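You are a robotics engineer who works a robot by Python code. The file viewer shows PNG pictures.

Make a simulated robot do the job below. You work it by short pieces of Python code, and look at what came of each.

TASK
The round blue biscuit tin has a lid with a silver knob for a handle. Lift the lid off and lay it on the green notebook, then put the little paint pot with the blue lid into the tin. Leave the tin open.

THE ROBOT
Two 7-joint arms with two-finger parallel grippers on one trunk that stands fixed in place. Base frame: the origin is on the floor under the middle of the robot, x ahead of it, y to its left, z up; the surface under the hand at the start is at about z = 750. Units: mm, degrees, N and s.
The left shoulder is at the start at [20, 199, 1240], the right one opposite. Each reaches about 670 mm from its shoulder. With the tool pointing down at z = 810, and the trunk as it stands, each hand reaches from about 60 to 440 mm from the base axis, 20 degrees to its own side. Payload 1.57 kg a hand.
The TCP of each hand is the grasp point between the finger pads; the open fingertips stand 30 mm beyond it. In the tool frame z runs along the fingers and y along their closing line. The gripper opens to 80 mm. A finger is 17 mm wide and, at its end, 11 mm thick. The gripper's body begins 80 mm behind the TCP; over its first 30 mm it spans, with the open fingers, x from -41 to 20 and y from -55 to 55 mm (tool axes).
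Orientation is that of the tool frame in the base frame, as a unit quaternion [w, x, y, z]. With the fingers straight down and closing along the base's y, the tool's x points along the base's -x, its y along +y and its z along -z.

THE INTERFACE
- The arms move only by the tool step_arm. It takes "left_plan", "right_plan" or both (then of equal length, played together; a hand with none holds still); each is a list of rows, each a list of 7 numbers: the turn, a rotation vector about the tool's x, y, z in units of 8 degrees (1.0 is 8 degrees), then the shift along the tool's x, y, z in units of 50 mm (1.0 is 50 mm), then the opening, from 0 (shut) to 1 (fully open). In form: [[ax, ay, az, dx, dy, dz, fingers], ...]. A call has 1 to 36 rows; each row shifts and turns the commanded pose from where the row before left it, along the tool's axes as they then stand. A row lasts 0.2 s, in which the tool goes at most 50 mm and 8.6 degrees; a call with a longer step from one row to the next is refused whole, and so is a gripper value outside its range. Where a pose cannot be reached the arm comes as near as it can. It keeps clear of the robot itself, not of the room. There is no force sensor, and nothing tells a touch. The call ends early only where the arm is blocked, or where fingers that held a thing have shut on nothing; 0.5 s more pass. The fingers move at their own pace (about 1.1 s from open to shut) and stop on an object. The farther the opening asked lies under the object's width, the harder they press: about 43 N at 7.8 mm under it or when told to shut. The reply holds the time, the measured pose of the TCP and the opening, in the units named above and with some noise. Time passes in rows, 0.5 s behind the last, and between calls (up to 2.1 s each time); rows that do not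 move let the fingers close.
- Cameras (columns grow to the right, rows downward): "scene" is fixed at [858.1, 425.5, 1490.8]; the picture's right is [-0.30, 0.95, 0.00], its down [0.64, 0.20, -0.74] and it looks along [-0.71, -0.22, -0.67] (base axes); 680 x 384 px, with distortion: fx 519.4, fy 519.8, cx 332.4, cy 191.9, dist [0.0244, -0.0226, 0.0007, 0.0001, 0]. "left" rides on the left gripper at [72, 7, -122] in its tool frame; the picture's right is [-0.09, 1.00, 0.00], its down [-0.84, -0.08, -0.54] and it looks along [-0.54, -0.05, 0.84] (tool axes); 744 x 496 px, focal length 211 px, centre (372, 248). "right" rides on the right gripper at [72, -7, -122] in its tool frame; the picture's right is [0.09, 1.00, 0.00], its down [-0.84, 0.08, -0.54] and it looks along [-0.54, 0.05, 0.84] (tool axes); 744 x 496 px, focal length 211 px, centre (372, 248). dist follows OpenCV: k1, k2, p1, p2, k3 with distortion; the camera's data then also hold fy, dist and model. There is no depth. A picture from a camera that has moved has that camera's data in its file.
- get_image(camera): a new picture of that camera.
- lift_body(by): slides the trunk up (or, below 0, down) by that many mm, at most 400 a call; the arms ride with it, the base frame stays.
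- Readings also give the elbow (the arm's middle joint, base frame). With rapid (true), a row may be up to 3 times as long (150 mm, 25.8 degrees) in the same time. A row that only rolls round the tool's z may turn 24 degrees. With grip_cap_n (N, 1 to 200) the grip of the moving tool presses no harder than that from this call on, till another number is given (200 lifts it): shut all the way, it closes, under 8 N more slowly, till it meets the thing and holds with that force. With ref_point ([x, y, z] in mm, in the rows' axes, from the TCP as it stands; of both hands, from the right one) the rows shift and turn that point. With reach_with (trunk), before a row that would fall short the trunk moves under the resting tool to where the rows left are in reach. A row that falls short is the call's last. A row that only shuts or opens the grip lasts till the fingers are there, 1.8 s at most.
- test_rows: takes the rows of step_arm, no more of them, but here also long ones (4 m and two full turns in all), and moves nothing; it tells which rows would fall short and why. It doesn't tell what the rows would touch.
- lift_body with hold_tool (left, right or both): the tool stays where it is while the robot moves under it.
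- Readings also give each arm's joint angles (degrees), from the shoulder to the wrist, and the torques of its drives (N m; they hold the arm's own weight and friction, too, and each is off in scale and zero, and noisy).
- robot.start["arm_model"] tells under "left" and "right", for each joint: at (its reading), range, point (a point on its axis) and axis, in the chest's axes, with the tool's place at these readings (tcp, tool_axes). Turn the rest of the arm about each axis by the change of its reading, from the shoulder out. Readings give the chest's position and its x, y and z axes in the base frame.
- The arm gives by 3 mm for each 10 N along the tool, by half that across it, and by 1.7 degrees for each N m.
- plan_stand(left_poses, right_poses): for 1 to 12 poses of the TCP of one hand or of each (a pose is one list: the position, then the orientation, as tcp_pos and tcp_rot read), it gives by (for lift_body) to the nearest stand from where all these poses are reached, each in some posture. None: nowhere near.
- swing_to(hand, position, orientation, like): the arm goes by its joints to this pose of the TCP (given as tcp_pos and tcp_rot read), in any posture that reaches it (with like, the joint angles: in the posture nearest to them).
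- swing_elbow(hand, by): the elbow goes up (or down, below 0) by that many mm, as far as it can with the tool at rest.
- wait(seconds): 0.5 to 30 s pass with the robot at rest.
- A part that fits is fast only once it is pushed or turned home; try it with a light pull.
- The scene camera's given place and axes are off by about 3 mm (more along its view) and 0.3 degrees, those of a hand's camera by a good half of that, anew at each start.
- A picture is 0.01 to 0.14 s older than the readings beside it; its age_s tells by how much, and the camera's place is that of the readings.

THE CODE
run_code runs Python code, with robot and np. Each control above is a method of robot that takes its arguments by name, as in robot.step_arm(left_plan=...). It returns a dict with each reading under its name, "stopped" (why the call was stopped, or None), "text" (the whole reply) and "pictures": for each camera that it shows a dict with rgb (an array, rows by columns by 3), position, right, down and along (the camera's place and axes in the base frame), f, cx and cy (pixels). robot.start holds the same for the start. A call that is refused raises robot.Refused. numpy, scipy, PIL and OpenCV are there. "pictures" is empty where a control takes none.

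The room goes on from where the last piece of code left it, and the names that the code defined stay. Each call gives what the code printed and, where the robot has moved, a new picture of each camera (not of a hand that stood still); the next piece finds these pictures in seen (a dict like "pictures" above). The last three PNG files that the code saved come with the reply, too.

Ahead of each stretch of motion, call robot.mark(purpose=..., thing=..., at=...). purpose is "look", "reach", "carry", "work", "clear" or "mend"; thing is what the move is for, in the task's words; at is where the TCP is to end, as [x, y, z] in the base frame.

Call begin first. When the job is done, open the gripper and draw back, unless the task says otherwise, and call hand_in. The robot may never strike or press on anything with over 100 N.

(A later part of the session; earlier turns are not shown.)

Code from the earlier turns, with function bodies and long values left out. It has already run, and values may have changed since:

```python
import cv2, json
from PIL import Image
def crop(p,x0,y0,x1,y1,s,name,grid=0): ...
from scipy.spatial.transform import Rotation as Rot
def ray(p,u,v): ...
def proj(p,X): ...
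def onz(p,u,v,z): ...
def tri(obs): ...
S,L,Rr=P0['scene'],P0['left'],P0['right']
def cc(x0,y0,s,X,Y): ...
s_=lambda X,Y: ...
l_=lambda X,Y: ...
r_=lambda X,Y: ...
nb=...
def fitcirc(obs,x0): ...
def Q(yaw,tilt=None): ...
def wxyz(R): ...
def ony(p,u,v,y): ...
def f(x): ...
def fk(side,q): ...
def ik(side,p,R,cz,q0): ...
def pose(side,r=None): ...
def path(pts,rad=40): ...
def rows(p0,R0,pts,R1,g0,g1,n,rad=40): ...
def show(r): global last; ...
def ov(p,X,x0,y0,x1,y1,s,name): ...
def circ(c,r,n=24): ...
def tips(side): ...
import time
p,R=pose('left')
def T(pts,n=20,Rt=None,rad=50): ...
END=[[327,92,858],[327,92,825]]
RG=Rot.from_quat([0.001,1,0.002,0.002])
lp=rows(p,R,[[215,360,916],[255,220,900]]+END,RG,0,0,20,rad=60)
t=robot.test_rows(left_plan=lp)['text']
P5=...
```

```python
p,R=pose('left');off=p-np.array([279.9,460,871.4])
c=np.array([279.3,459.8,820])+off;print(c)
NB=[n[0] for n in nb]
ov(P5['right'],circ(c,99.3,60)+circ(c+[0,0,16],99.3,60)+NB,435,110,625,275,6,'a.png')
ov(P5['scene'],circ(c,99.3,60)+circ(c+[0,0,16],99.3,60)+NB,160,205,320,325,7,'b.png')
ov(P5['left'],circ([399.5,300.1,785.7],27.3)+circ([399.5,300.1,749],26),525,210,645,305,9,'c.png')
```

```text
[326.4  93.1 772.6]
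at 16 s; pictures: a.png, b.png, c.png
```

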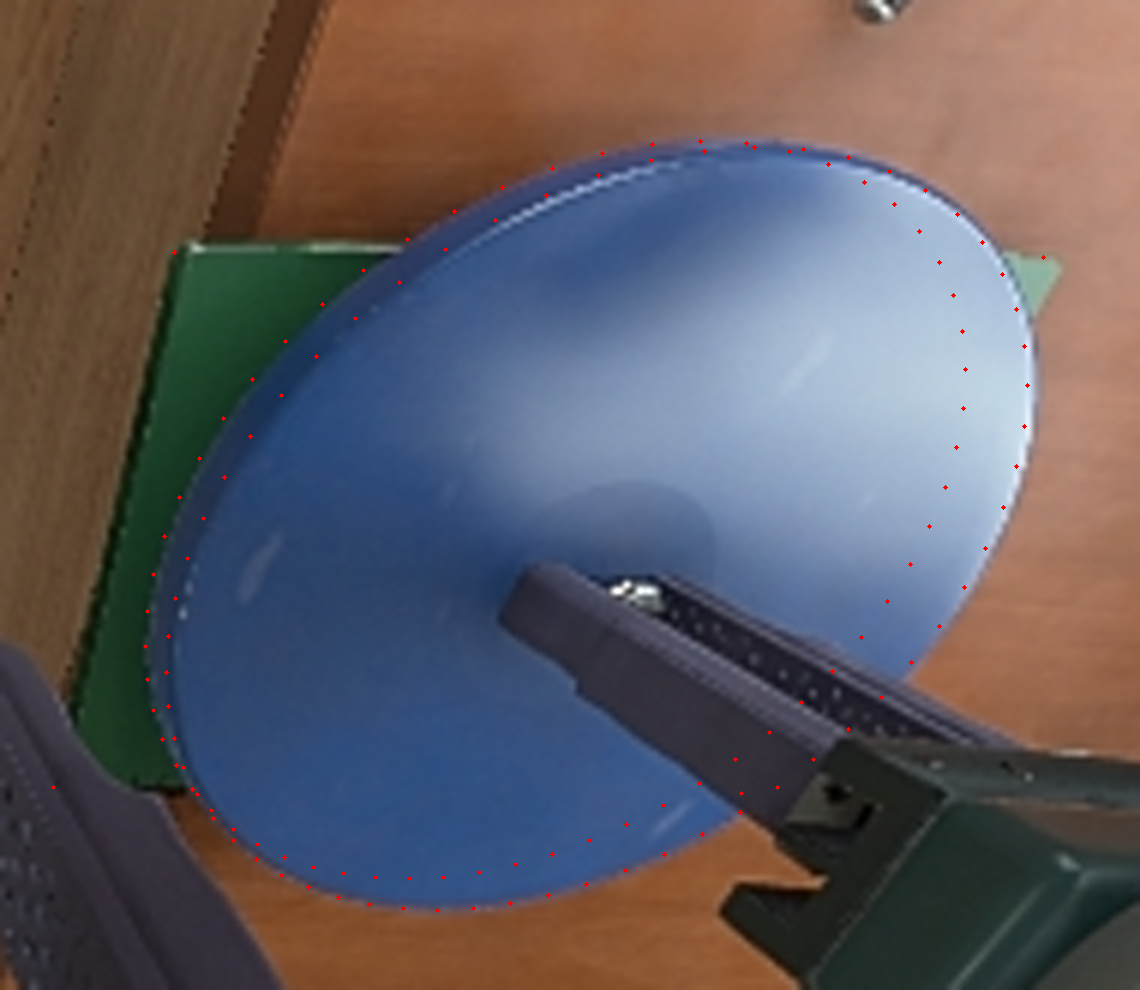

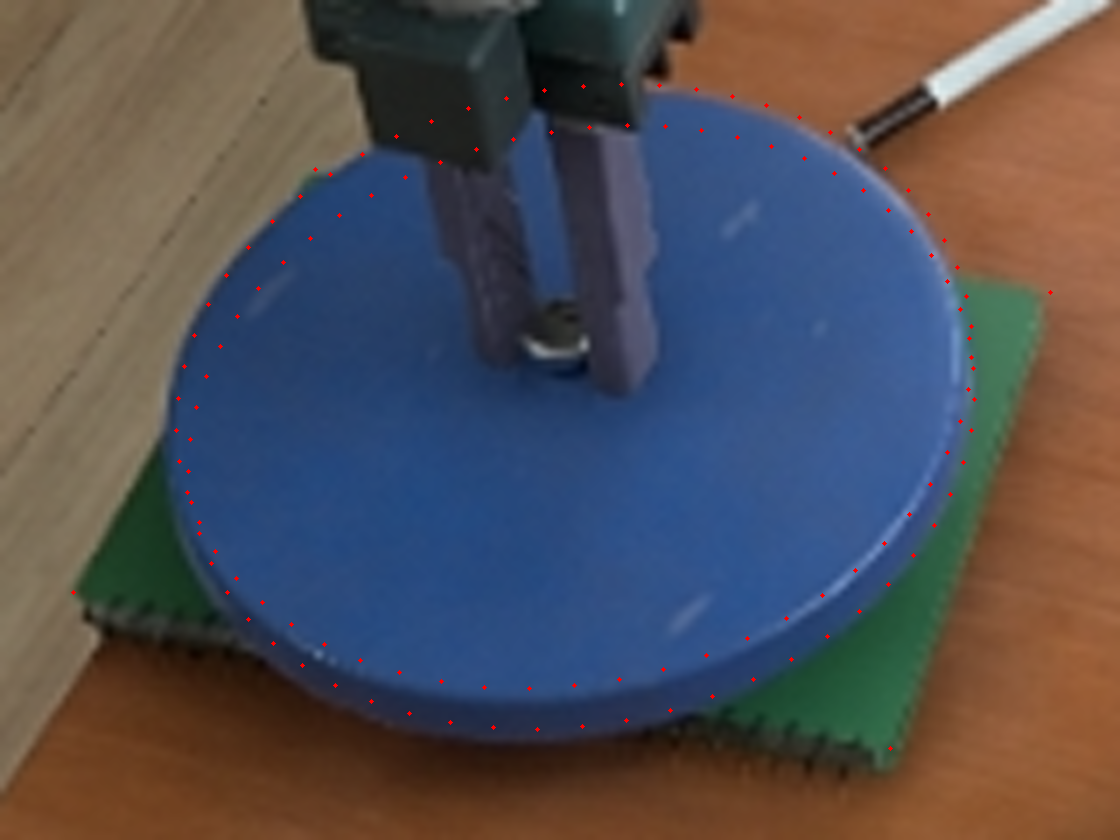

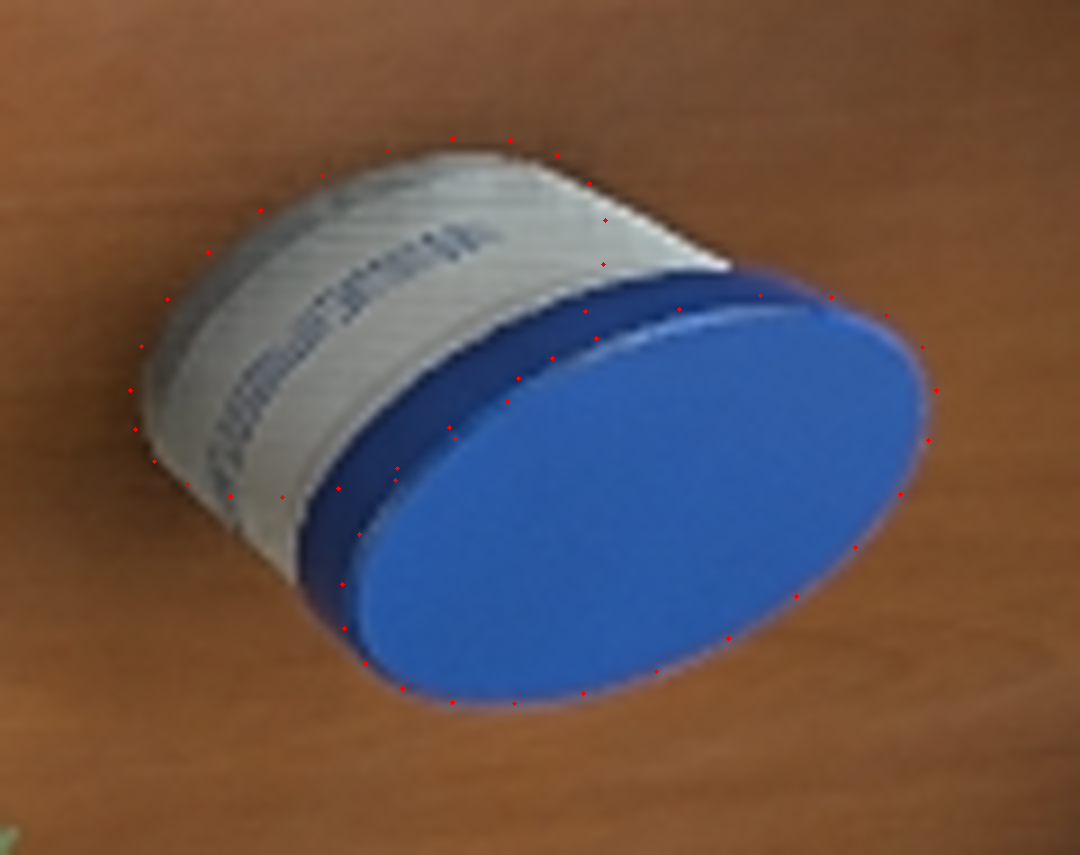

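```python
robot.mark(purpose='carry',thing='lid of the biscuit tin',at=[327,92,810])
p,R=pose('left')
show(robot.step_arm(left_plan=rows(p,R,[[327,92.3,810]],R,0,0,4)))
p,R=pose('left')
for yaw in (0,20):
    a=rows(p,R,[[327,92,860],[399.5,300,860],[399.5,300,786]],Q(yaw),.4,1,14)
    b=rows(np.array([399.5,300,786]),Q(yaw),[[399.5,300,905],[285,450,905],[285,450,790]],Q(yaw),0,0,18)
    print(robot.test_rows(left_plan=a+b)['text'])
```

```text
t: 17.5
left_tcp_pos: [327.3, 92.8, 813.1]
left_tcp_rot: [0.001, 0.002, 1.0, 0.001]
left_width: 20.1
left_joint angles: [53.4, 25.3, -71.9, 94.4, 57.4, -92.8, 62.7]
left_joint torques: [5.35, 0.36, 2.09, 1.17, -0.38, 0.22, 0.03]
left_elbow: [207.5, 277.0, 1025.5]
right_tcp_pos: [297.6, -150.1, 969.0]
right_tcp_rot: [0.0, 0.0, 1.0, 0.0]
right_width: 79.9
right_joint angles: [85.3, 44.9, -78.6, 117.6, 90.7, -98.7, 72.4]
right_joint torques: [7.59, 0.17, 3.87, 0.26, 0.15, 0.1, 0.19]
right_elbow: [207.1, -349.1, 1147.8]
left joints allow a turn about the tool's z of: [240.0, -140.0]
trunk travel left (down, up): [-530.0, 710.0]
chest position: [-0.1, 0.1, 1154.6]
chest axes: [[1.0, 0.0, 0.0001], [0.0, 1.0, 0.0002], [-0.0001, -0.0002, 1.0]]
every row is in reach
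every row is in reach
at 17 s; pictures: scene, left
```

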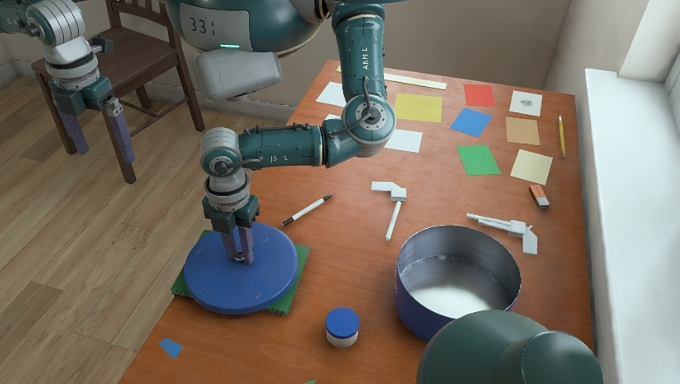

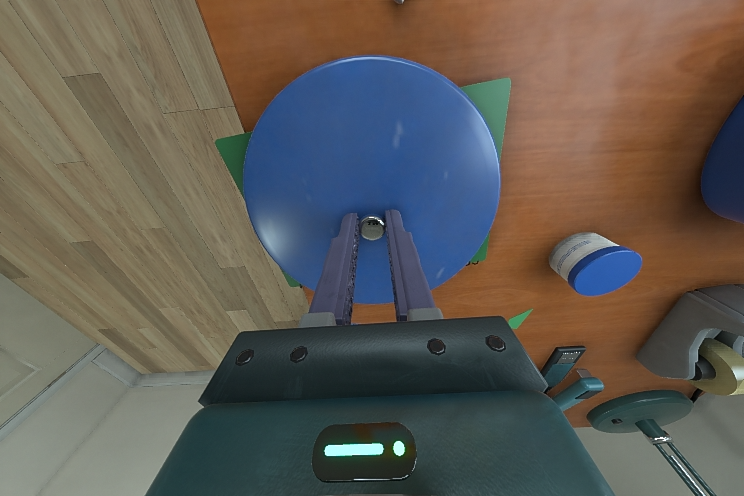

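```python
robot.mark(purpose='clear',thing='lid of the biscuit tin',at=[327,92,813])
r=robot.step_arm(left_plan=[[0,0,0,0,0,-0.04,0.45],[0,0,0,0,0,0,0.45]]);last=r;print(r['left_tcp_pos'],r['left_width'],r['stopped'])
if r['left_width']>30:
    p,R=pose('left')
    lp=rows(p,R,[[p[0],p[1],858],[399.5,300.2,862],[399.5,300.2,828]],Q(0),.45,1,12,rad=28)
    t=robot.test_rows(left_plan=lp)['text'];print(t,np.abs(lp).max(0))
    if t.startswith('every'):
        robot.mark(purpose='reach',thing='little paint pot with the blue lid',at=[399.5,300,828])
        show(robot.step_arm(left_plan=lp))
        P6={c:robot.get_image(camera=c)['pictures'][c] for c in ('scene','left','right')}
        ov(P6['left'],circ([399.5,300.1,785.7],27)+tips('left'),290,150,450,280,7,'a.png')
        ov(P6['scene'],circ([279.3,459.8,834],97,48)+circ([279.3,459.8,751],96,48),380,205,540,345,7,'b.png')
```

```text
[327.7, 91.8, 812.0] 36.0 None
every row is in reach [0.00185365 0.00185365 0.0037073  0.23708688 0.6927425  0.41574804
 1.        ]
t: 21.1
left_tcp_pos: [399.1, 299.9, 828.5]
left_tcp_rot: [0.001, 0.001, 1.0, 0.003]
left_width: 79.8
left_joint angles: [58.2, 44.4, -63.3, 68.4, 67.7, -84.9, 19.7]
left_joint torques: [7.32, 2.71, 2.94, 1.59, -0.11, 0.05, 0.01]
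left_elbow: [183.4, 349.5, 1067.7]
right_tcp_pos: [297.6, -150.3, 969.0]
right_tcp_rot: [0.0, 0.0, 1.0, 0.0]
right_width: 79.9
right_joint angles: [85.1, 44.9, -78.7, 117.6, 90.5, -98.5, 72.4]
right_joint torques: [8.03, 0.22, 4.13, 0.14, 0.19, 0.04, 0.21]
right_elbow: [207.0, -350.2, 1145.9]
left joints allow a turn about the tool's z of: [190.0, -210.0]
trunk travel left (down, up): [-530.0, 710.0]
chest position: [0.3, 0.0, 1156.7]
chest axes: [[1.0, 0.0, 0.0], [0.0, 1.0, -0.0001], [0.0, 0.0001, 1.0]]
at 21 s; pictures: scene, left, a.png, b.png
```

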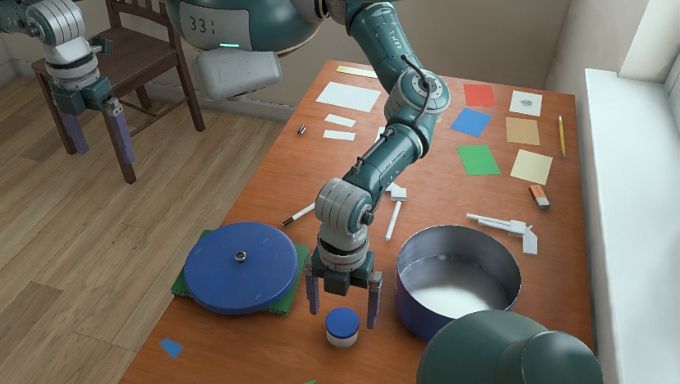

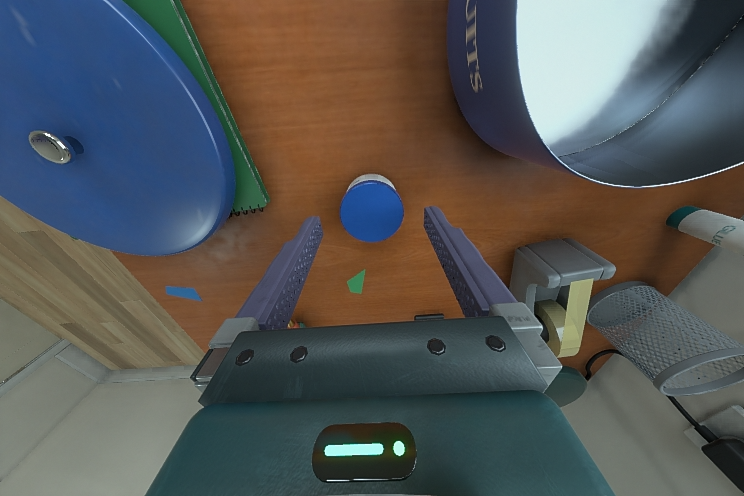

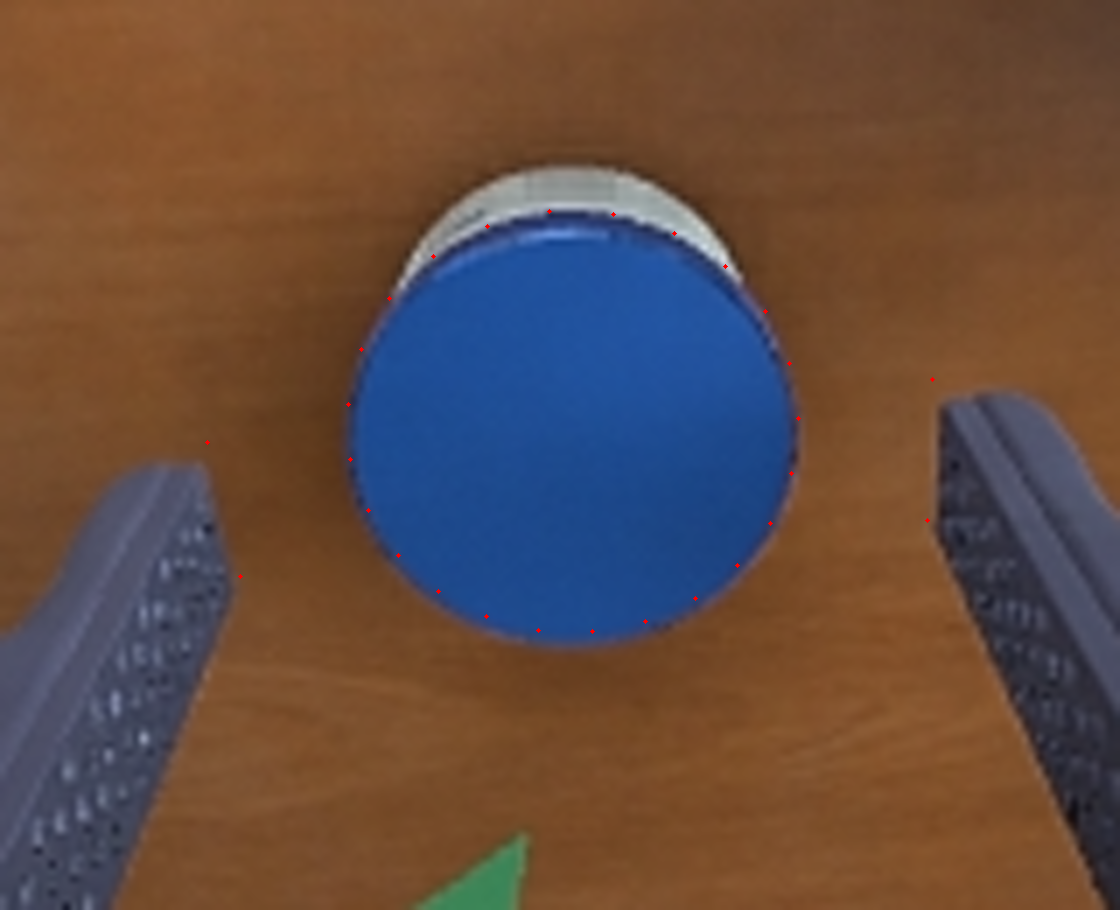

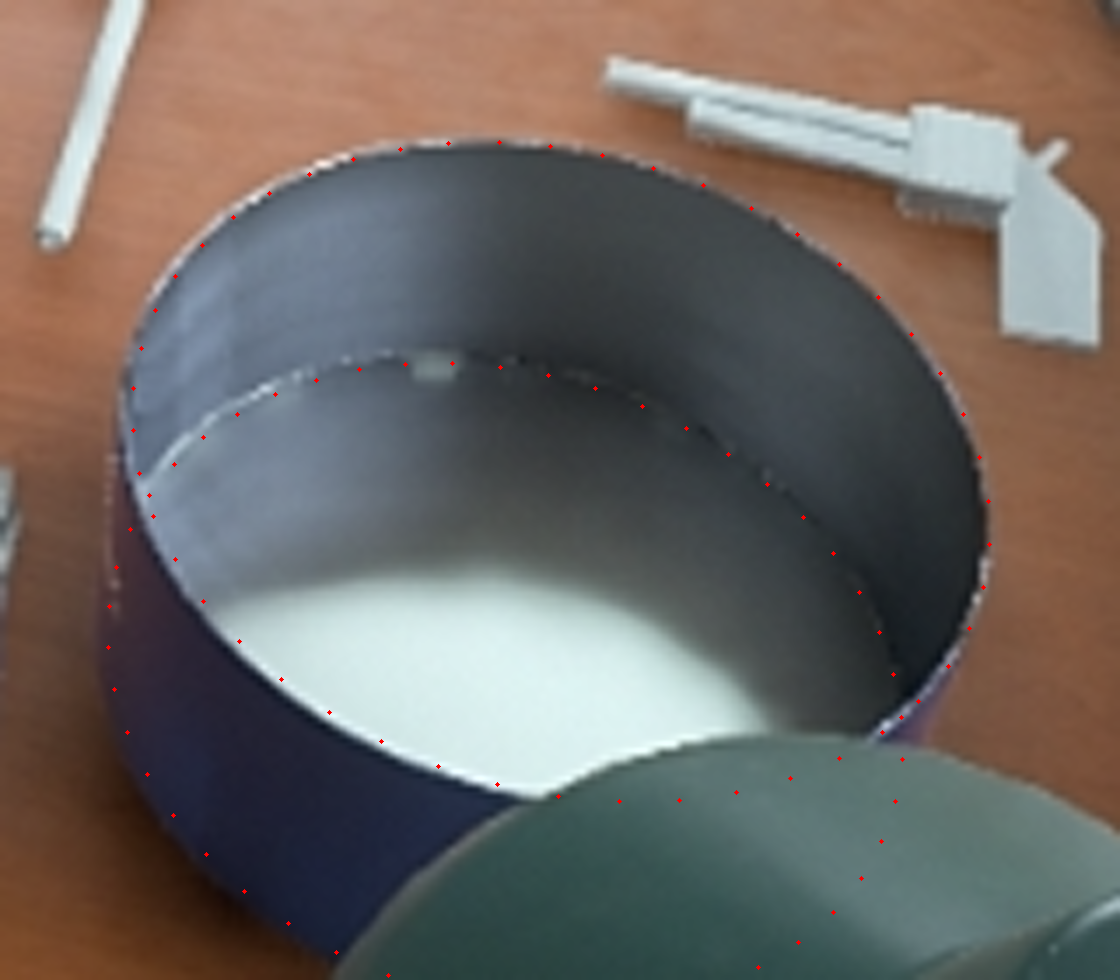

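```python
robot.mark(purpose='reach',thing='little paint pot with the blue lid',at=[399.7,300,786])
p,R=pose('left')
show(robot.step_arm(left_plan=rows(p,R,[[399.7,300.1,786]],Q(0),1,.88,5)+[[0,0,0,0,0,0,0]],grip_cap_n=20))
p,R=pose('left');zg=p[2]
lp=rows(p,R,[[p[0],p[1],902],[285,452,902],[285,452,800]],R,0,0,17,rad=40)
print(robot.test_rows(left_plan=lp)['text'],np.abs(lp).max(0))
q=p.copy()
for r_ in lp:
    q=q+R.apply(np.array(r_[3:6])*50);print(q.round(0),'pot bottom',round(q[2]-zg+750),'radial',np.linalg.norm(q[:2]-[279.3,459.8]).round(0))
```

```text
t: 24.2
left_tcp_pos: [398.2, 300.0, 786.1]
left_tcp_rot: [-0.001, -0.002, 1.0, -0.001]
left_width: 53.4
left_joint angles: [54.4, 40.5, -63.7, 60.3, 66.4, -78.5, 16.2]
left_joint torques: [7.84, 2.38, 2.47, 1.41, -0.01, 0.01, -0.02]
left_elbow: [183.1, 336.1, 1052.1]
right_tcp_pos: [297.5, -150.2, 969.0]
right_tcp_rot: [0.0, 0.0, 1.0, 0.0]
right_width: 79.9
right_joint angles: [85.1, 45.0, -78.7, 117.6, 90.5, -98.5, 72.4]
right_joint torques: [7.98, 0.17, 4.09, 0.17, 0.19, -0.01, 0.19]
right_elbow: [207.0, -350.2, 1145.9]
left joints allow a turn about the tool's z of: [190.0, -160.0]
trunk travel left (down, up): [-530.0, 710.0]
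chest position: [0.3, 0.0, 1156.7]
chest axes: [[1.0, 0.0, 0.0], [0.0, 1.0, 0.0], [0.0, 0.0, 1.0]]
every row is in reach [0.         0.         0.         0.41357078 0.55998604 0.56134109
 0.        ]
[398. 300. 789.] pot bottom 753 radial 199.0
[398. 300. 799.] pot bottom 763 radial 199.0
[398. 300. 814.] pot bottom 778 radial 199.0
[398. 300. 835.] pot bottom 799 radial 199.0
[398. 300. 861.] pot bottom 825 radial 199.0
[394. 306. 889.] pot bottom 853 radial 192.0
[377. 329. 902.] pot bottom 866 radial 163.0
[356. 356. 902.] pot bottom 866 radial 129.0
[335. 384. 902.] pot bottom 866 radial 94.0
[315. 412. 902.] pot bottom 866 radial 60.0
[296. 437. 898.] pot bottom 862 radial 28.0
[286. 451. 875.] pot bottom 839 radial 11.0
[285. 452. 849.] pot bottom 813 radial 10.0
[285. 452. 828.] pot bottom 792 radial 10.0
[285. 452. 813.] pot bottom 777 radial 10.0
[285. 452. 803.] pot bottom 767 radial 10.0
[285. 452. 800.] pot bottom 764 radial 10.0
at 24 s; pictures: scene, left
```

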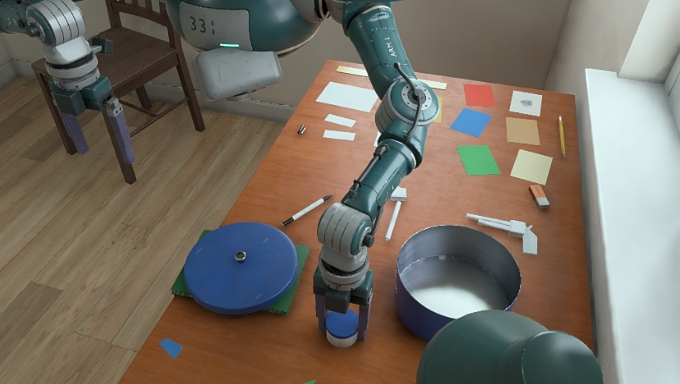

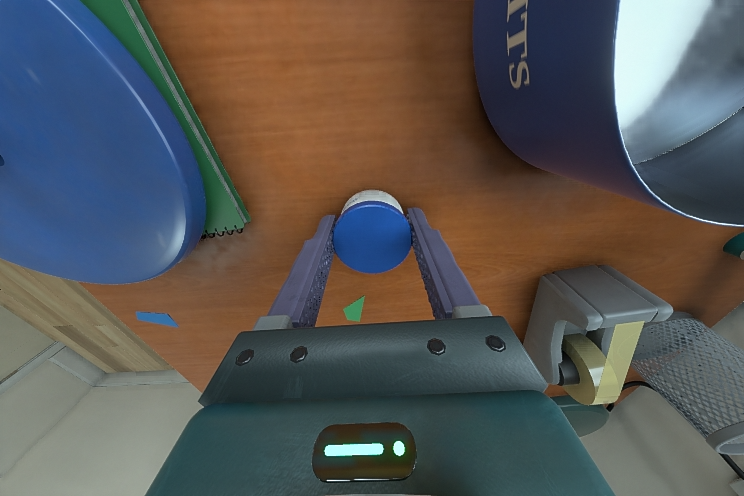

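```python
lp=rows(p,R,[[p[0],p[1],902],[285,452,902],[285,452,787]],R,0,0,20,rad=40)
back=rows(np.array([285,452,787.]),R,[[285,452,950]],R,.9,.9,8)
t=robot.test_rows(left_plan=lp+back)['text'];print(t)
if t.startswith('every'):
    robot.mark(purpose='carry',thing='little paint pot with the blue lid',at=[285,452,787])
    show(robot.step_arm(left_plan=lp))
    P7={c:robot.get_image(camera=c)['pictures'][c] for c in ('scene','left')}
    crop(P7['scene'],380,205,540,345,7,'a.png')
```

```text
every row is in reach
t: 28.7
left_tcp_pos: [286.9, 452.6, 789.4]
left_tcp_rot: [-0.001, -0.003, 1.0, 0.0]
left_width: 53.4
left_joint angles: [42.2, 73.7, -66.1, 73.6, 84.2, -65.1, -1.3]
left_joint torques: [2.66, 4.64, 1.82, 0.28, -0.05, 0.43, 0.03]
left_elbow: [90.7, 422.7, 1096.7]
right_tcp_pos: [299.2, -148.6, 967.8]
right_tcp_rot: [0.0, 0.0, 1.0, 0.0]
right_width: 79.9
right_joint angles: [85.3, 44.9, -78.6, 117.6, 90.7, -98.7, 72.4]
right_joint torques: [7.85, 0.32, 3.93, 0.19, 0.17, 0.03, 0.17]
right_elbow: [208.0, -353.2, 1146.6]
left joints allow a turn about the tool's z of: [170.0, -170.0]
trunk travel left (down, up): [-530.0, 710.0]
chest position: [-0.0, 0.5, 1155.1]
chest axes: [[1.0, 0.0, 0.0001], [0.0, 1.0, 0.0007], [-0.0001, -0.0007, 1.0]]
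at 29 s; pictures: scene, left, a.png
```

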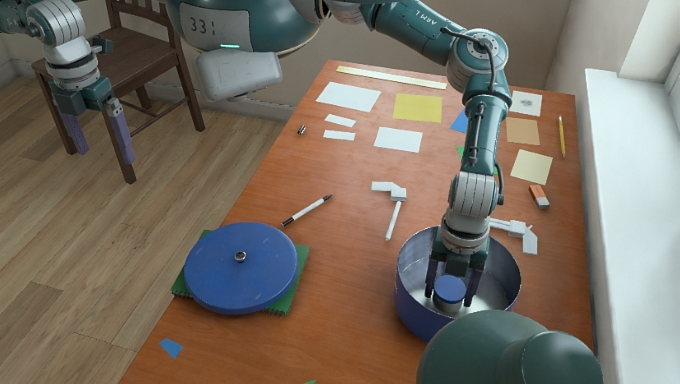

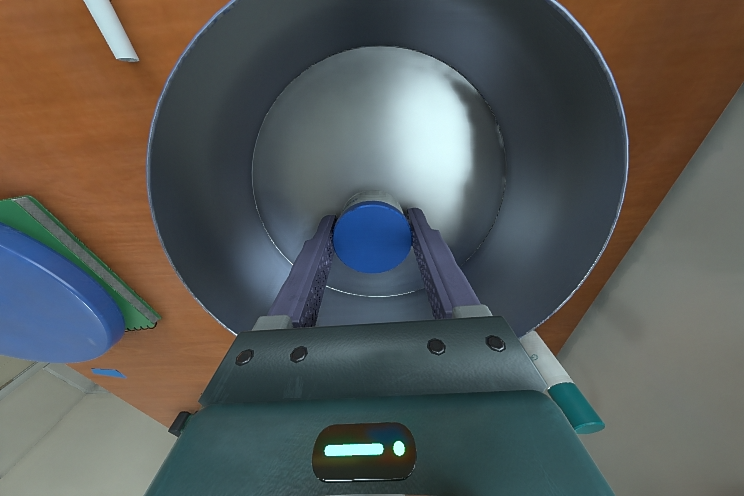

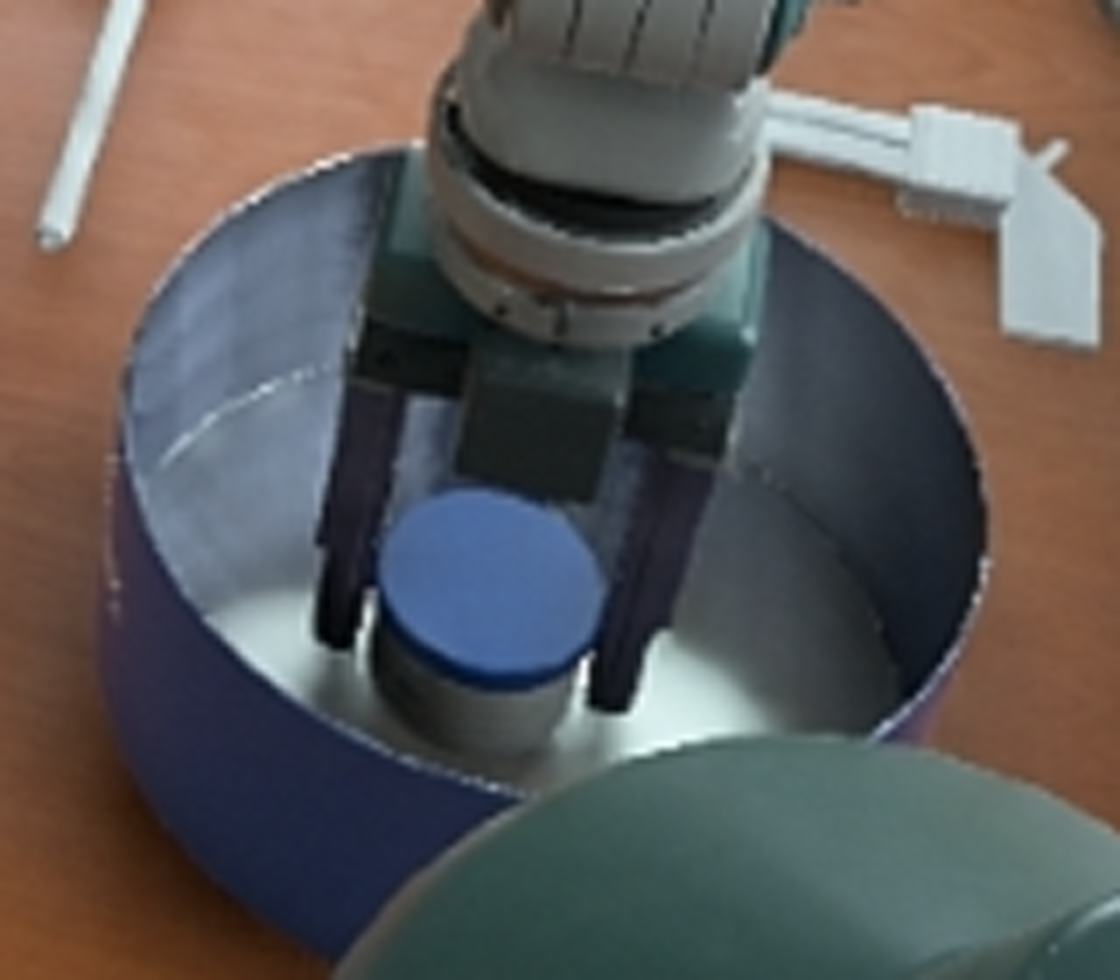

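```python
p,R=pose('left')
lp=[[0,0,0,0,0,0,1.0]]+rows(p,R,[[p[0],p[1],890],[265,420,975]],R,1,1,10,rad=25)
t=robot.test_rows(left_plan=lp)['text'];print(t)
if t.startswith('every'):
    robot.mark(purpose='clear',thing='little paint pot with the blue lid',at=[265,420,975])
    show(robot.step_arm(left_plan=lp))
    P8={c:robot.get_image(camera=c)['pictures'][c] for c in ('scene','left','right')}
    Image.fromarray(cv2.resize(np.vstack([S['rgb'][150:,140:620],P8['scene']['rgb'][150:,140:620]]),None,fx=2.5,fy=2.5,interpolation=cv2.INTER_CUBIC)).save('a.png')
    crop(P8['right'],435,110,625,275,5,'b.png')
```

```text
every row is in reach
t: 32.0
left_tcp_pos: [265.6, 419.2, 972.7]
left_tcp_rot: [0.0, -0.003, 1.0, 0.0]
left_width: 80.0
left_joint angles: [57.3, 90.3, -50.9, 101.8, 91.5, -96.3, 11.9]
left_joint torques: [3.61, 3.81, 3.57, -0.52, 0.04, -0.08, -0.07]
left_elbow: [46.4, 436.9, 1158.1]
right_tcp_pos: [298.7, -149.7, 968.8]
right_tcp_rot: [0.0, 0.0, 1.0, 0.0]
right_width: 79.9
right_joint angles: [85.3, 44.9, -78.6, 117.6, 90.8, -98.7, 72.4]
right_joint torques: [8.08, 0.28, 4.17, 0.26, 0.15, 0.02, 0.17]
right_elbow: [208.0, -353.2, 1146.6]
left joints allow a turn about the tool's z of: [180.0, -160.0]
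trunk travel left (down, up): [-530.0, 710.0]
chest position: [-0.1, 0.0, 1154.9]
chest axes: [[1.0, 0.0, 0.0], [0.0, 1.0, 0.0], [0.0, 0.0, 1.0]]
at 32 s; pictures: scene, left, a.png, b.png
```

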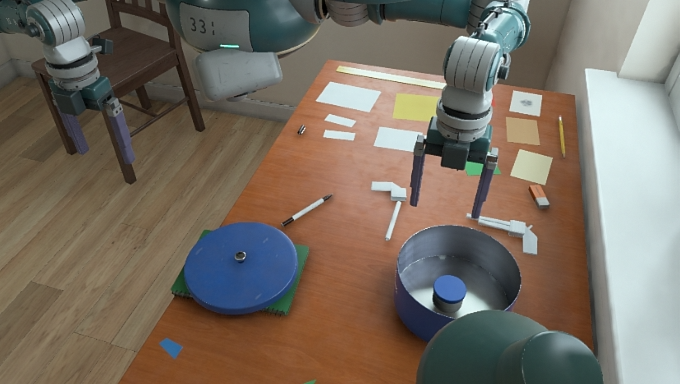

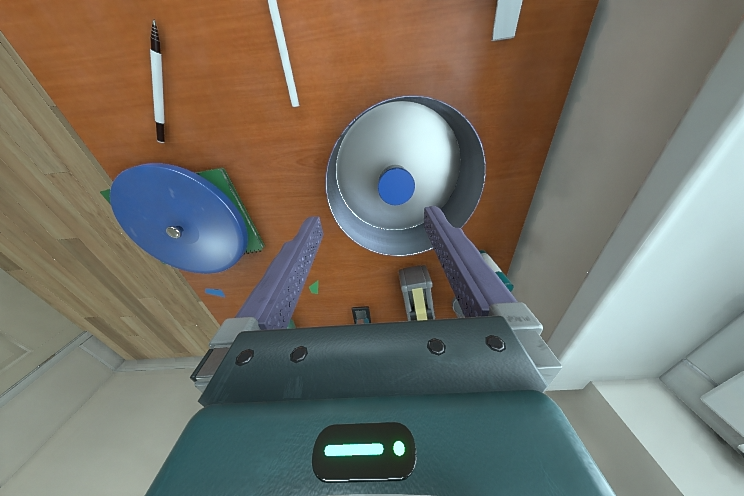

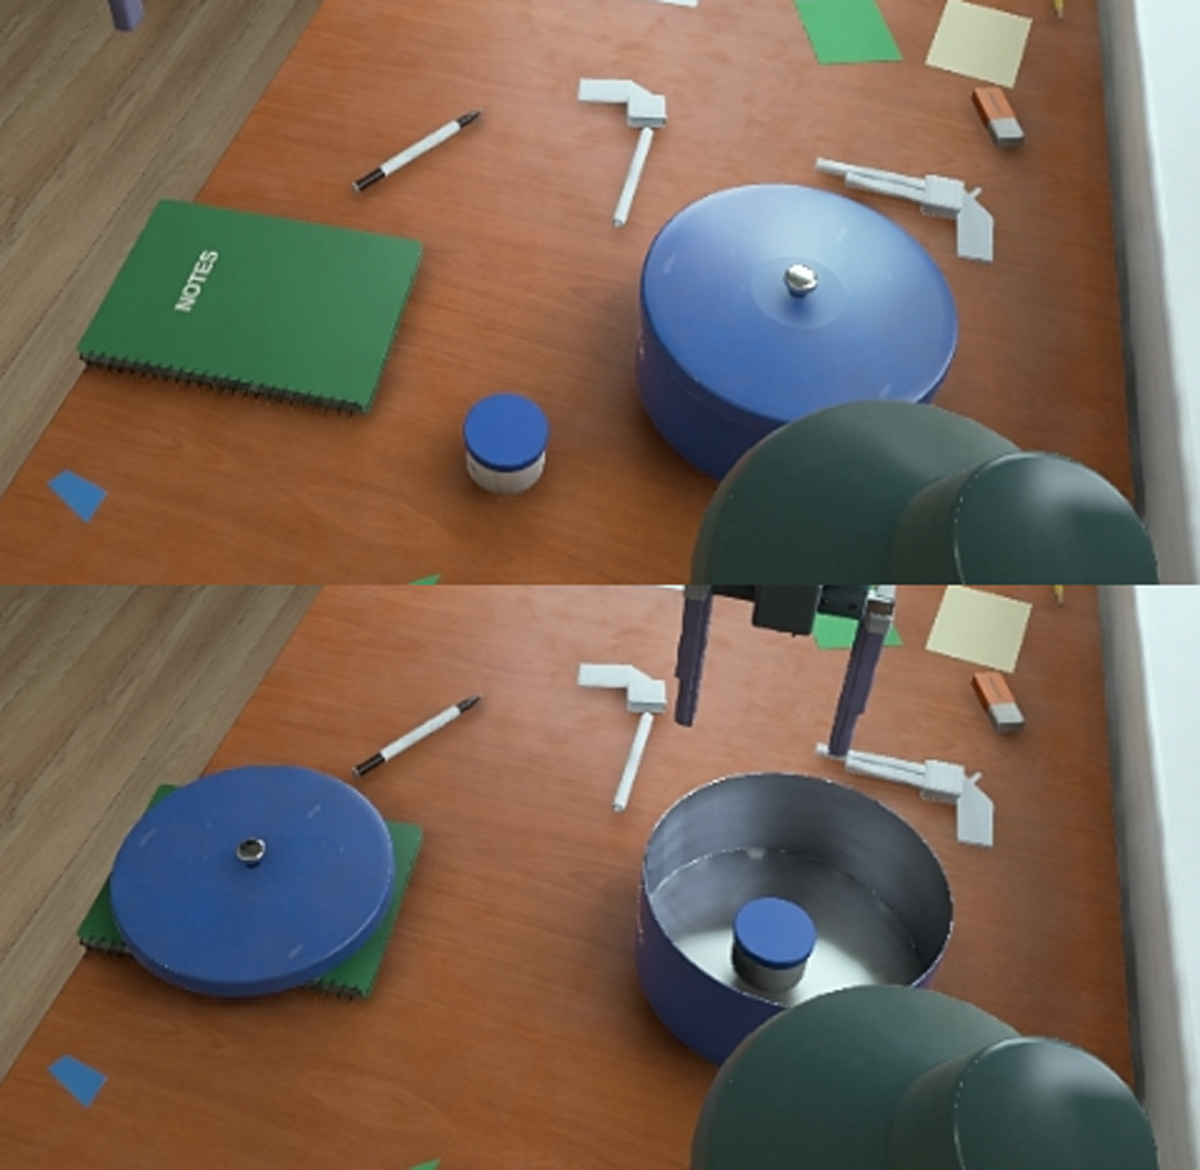

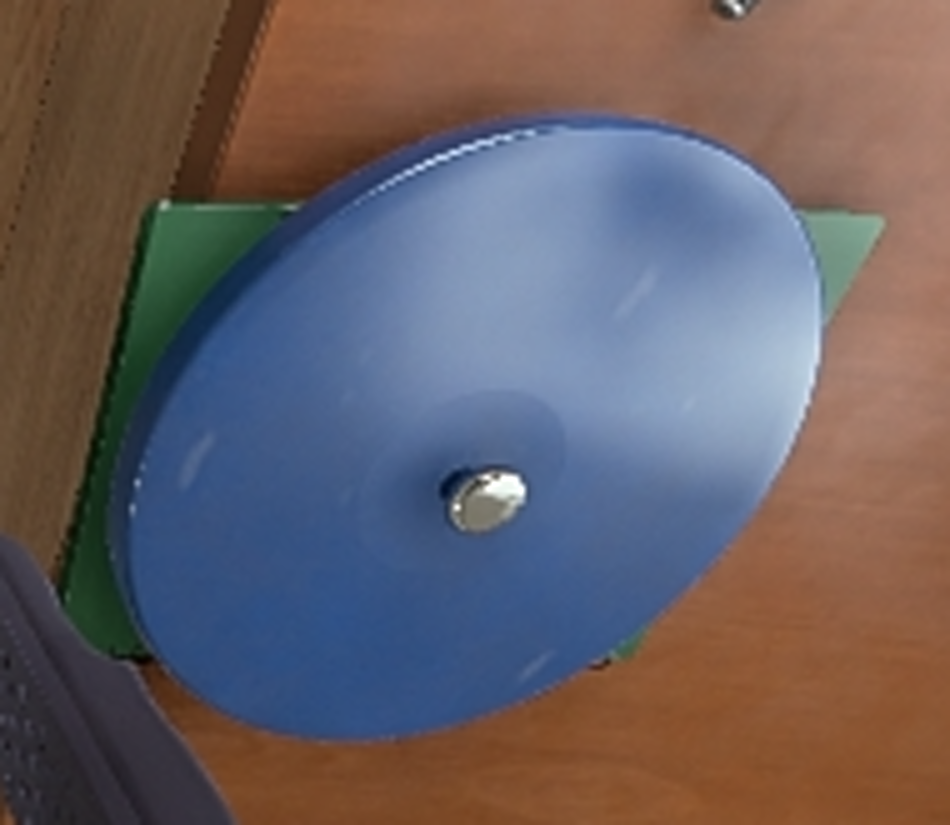

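Request:
hand_in()

```text
Handed in.
```

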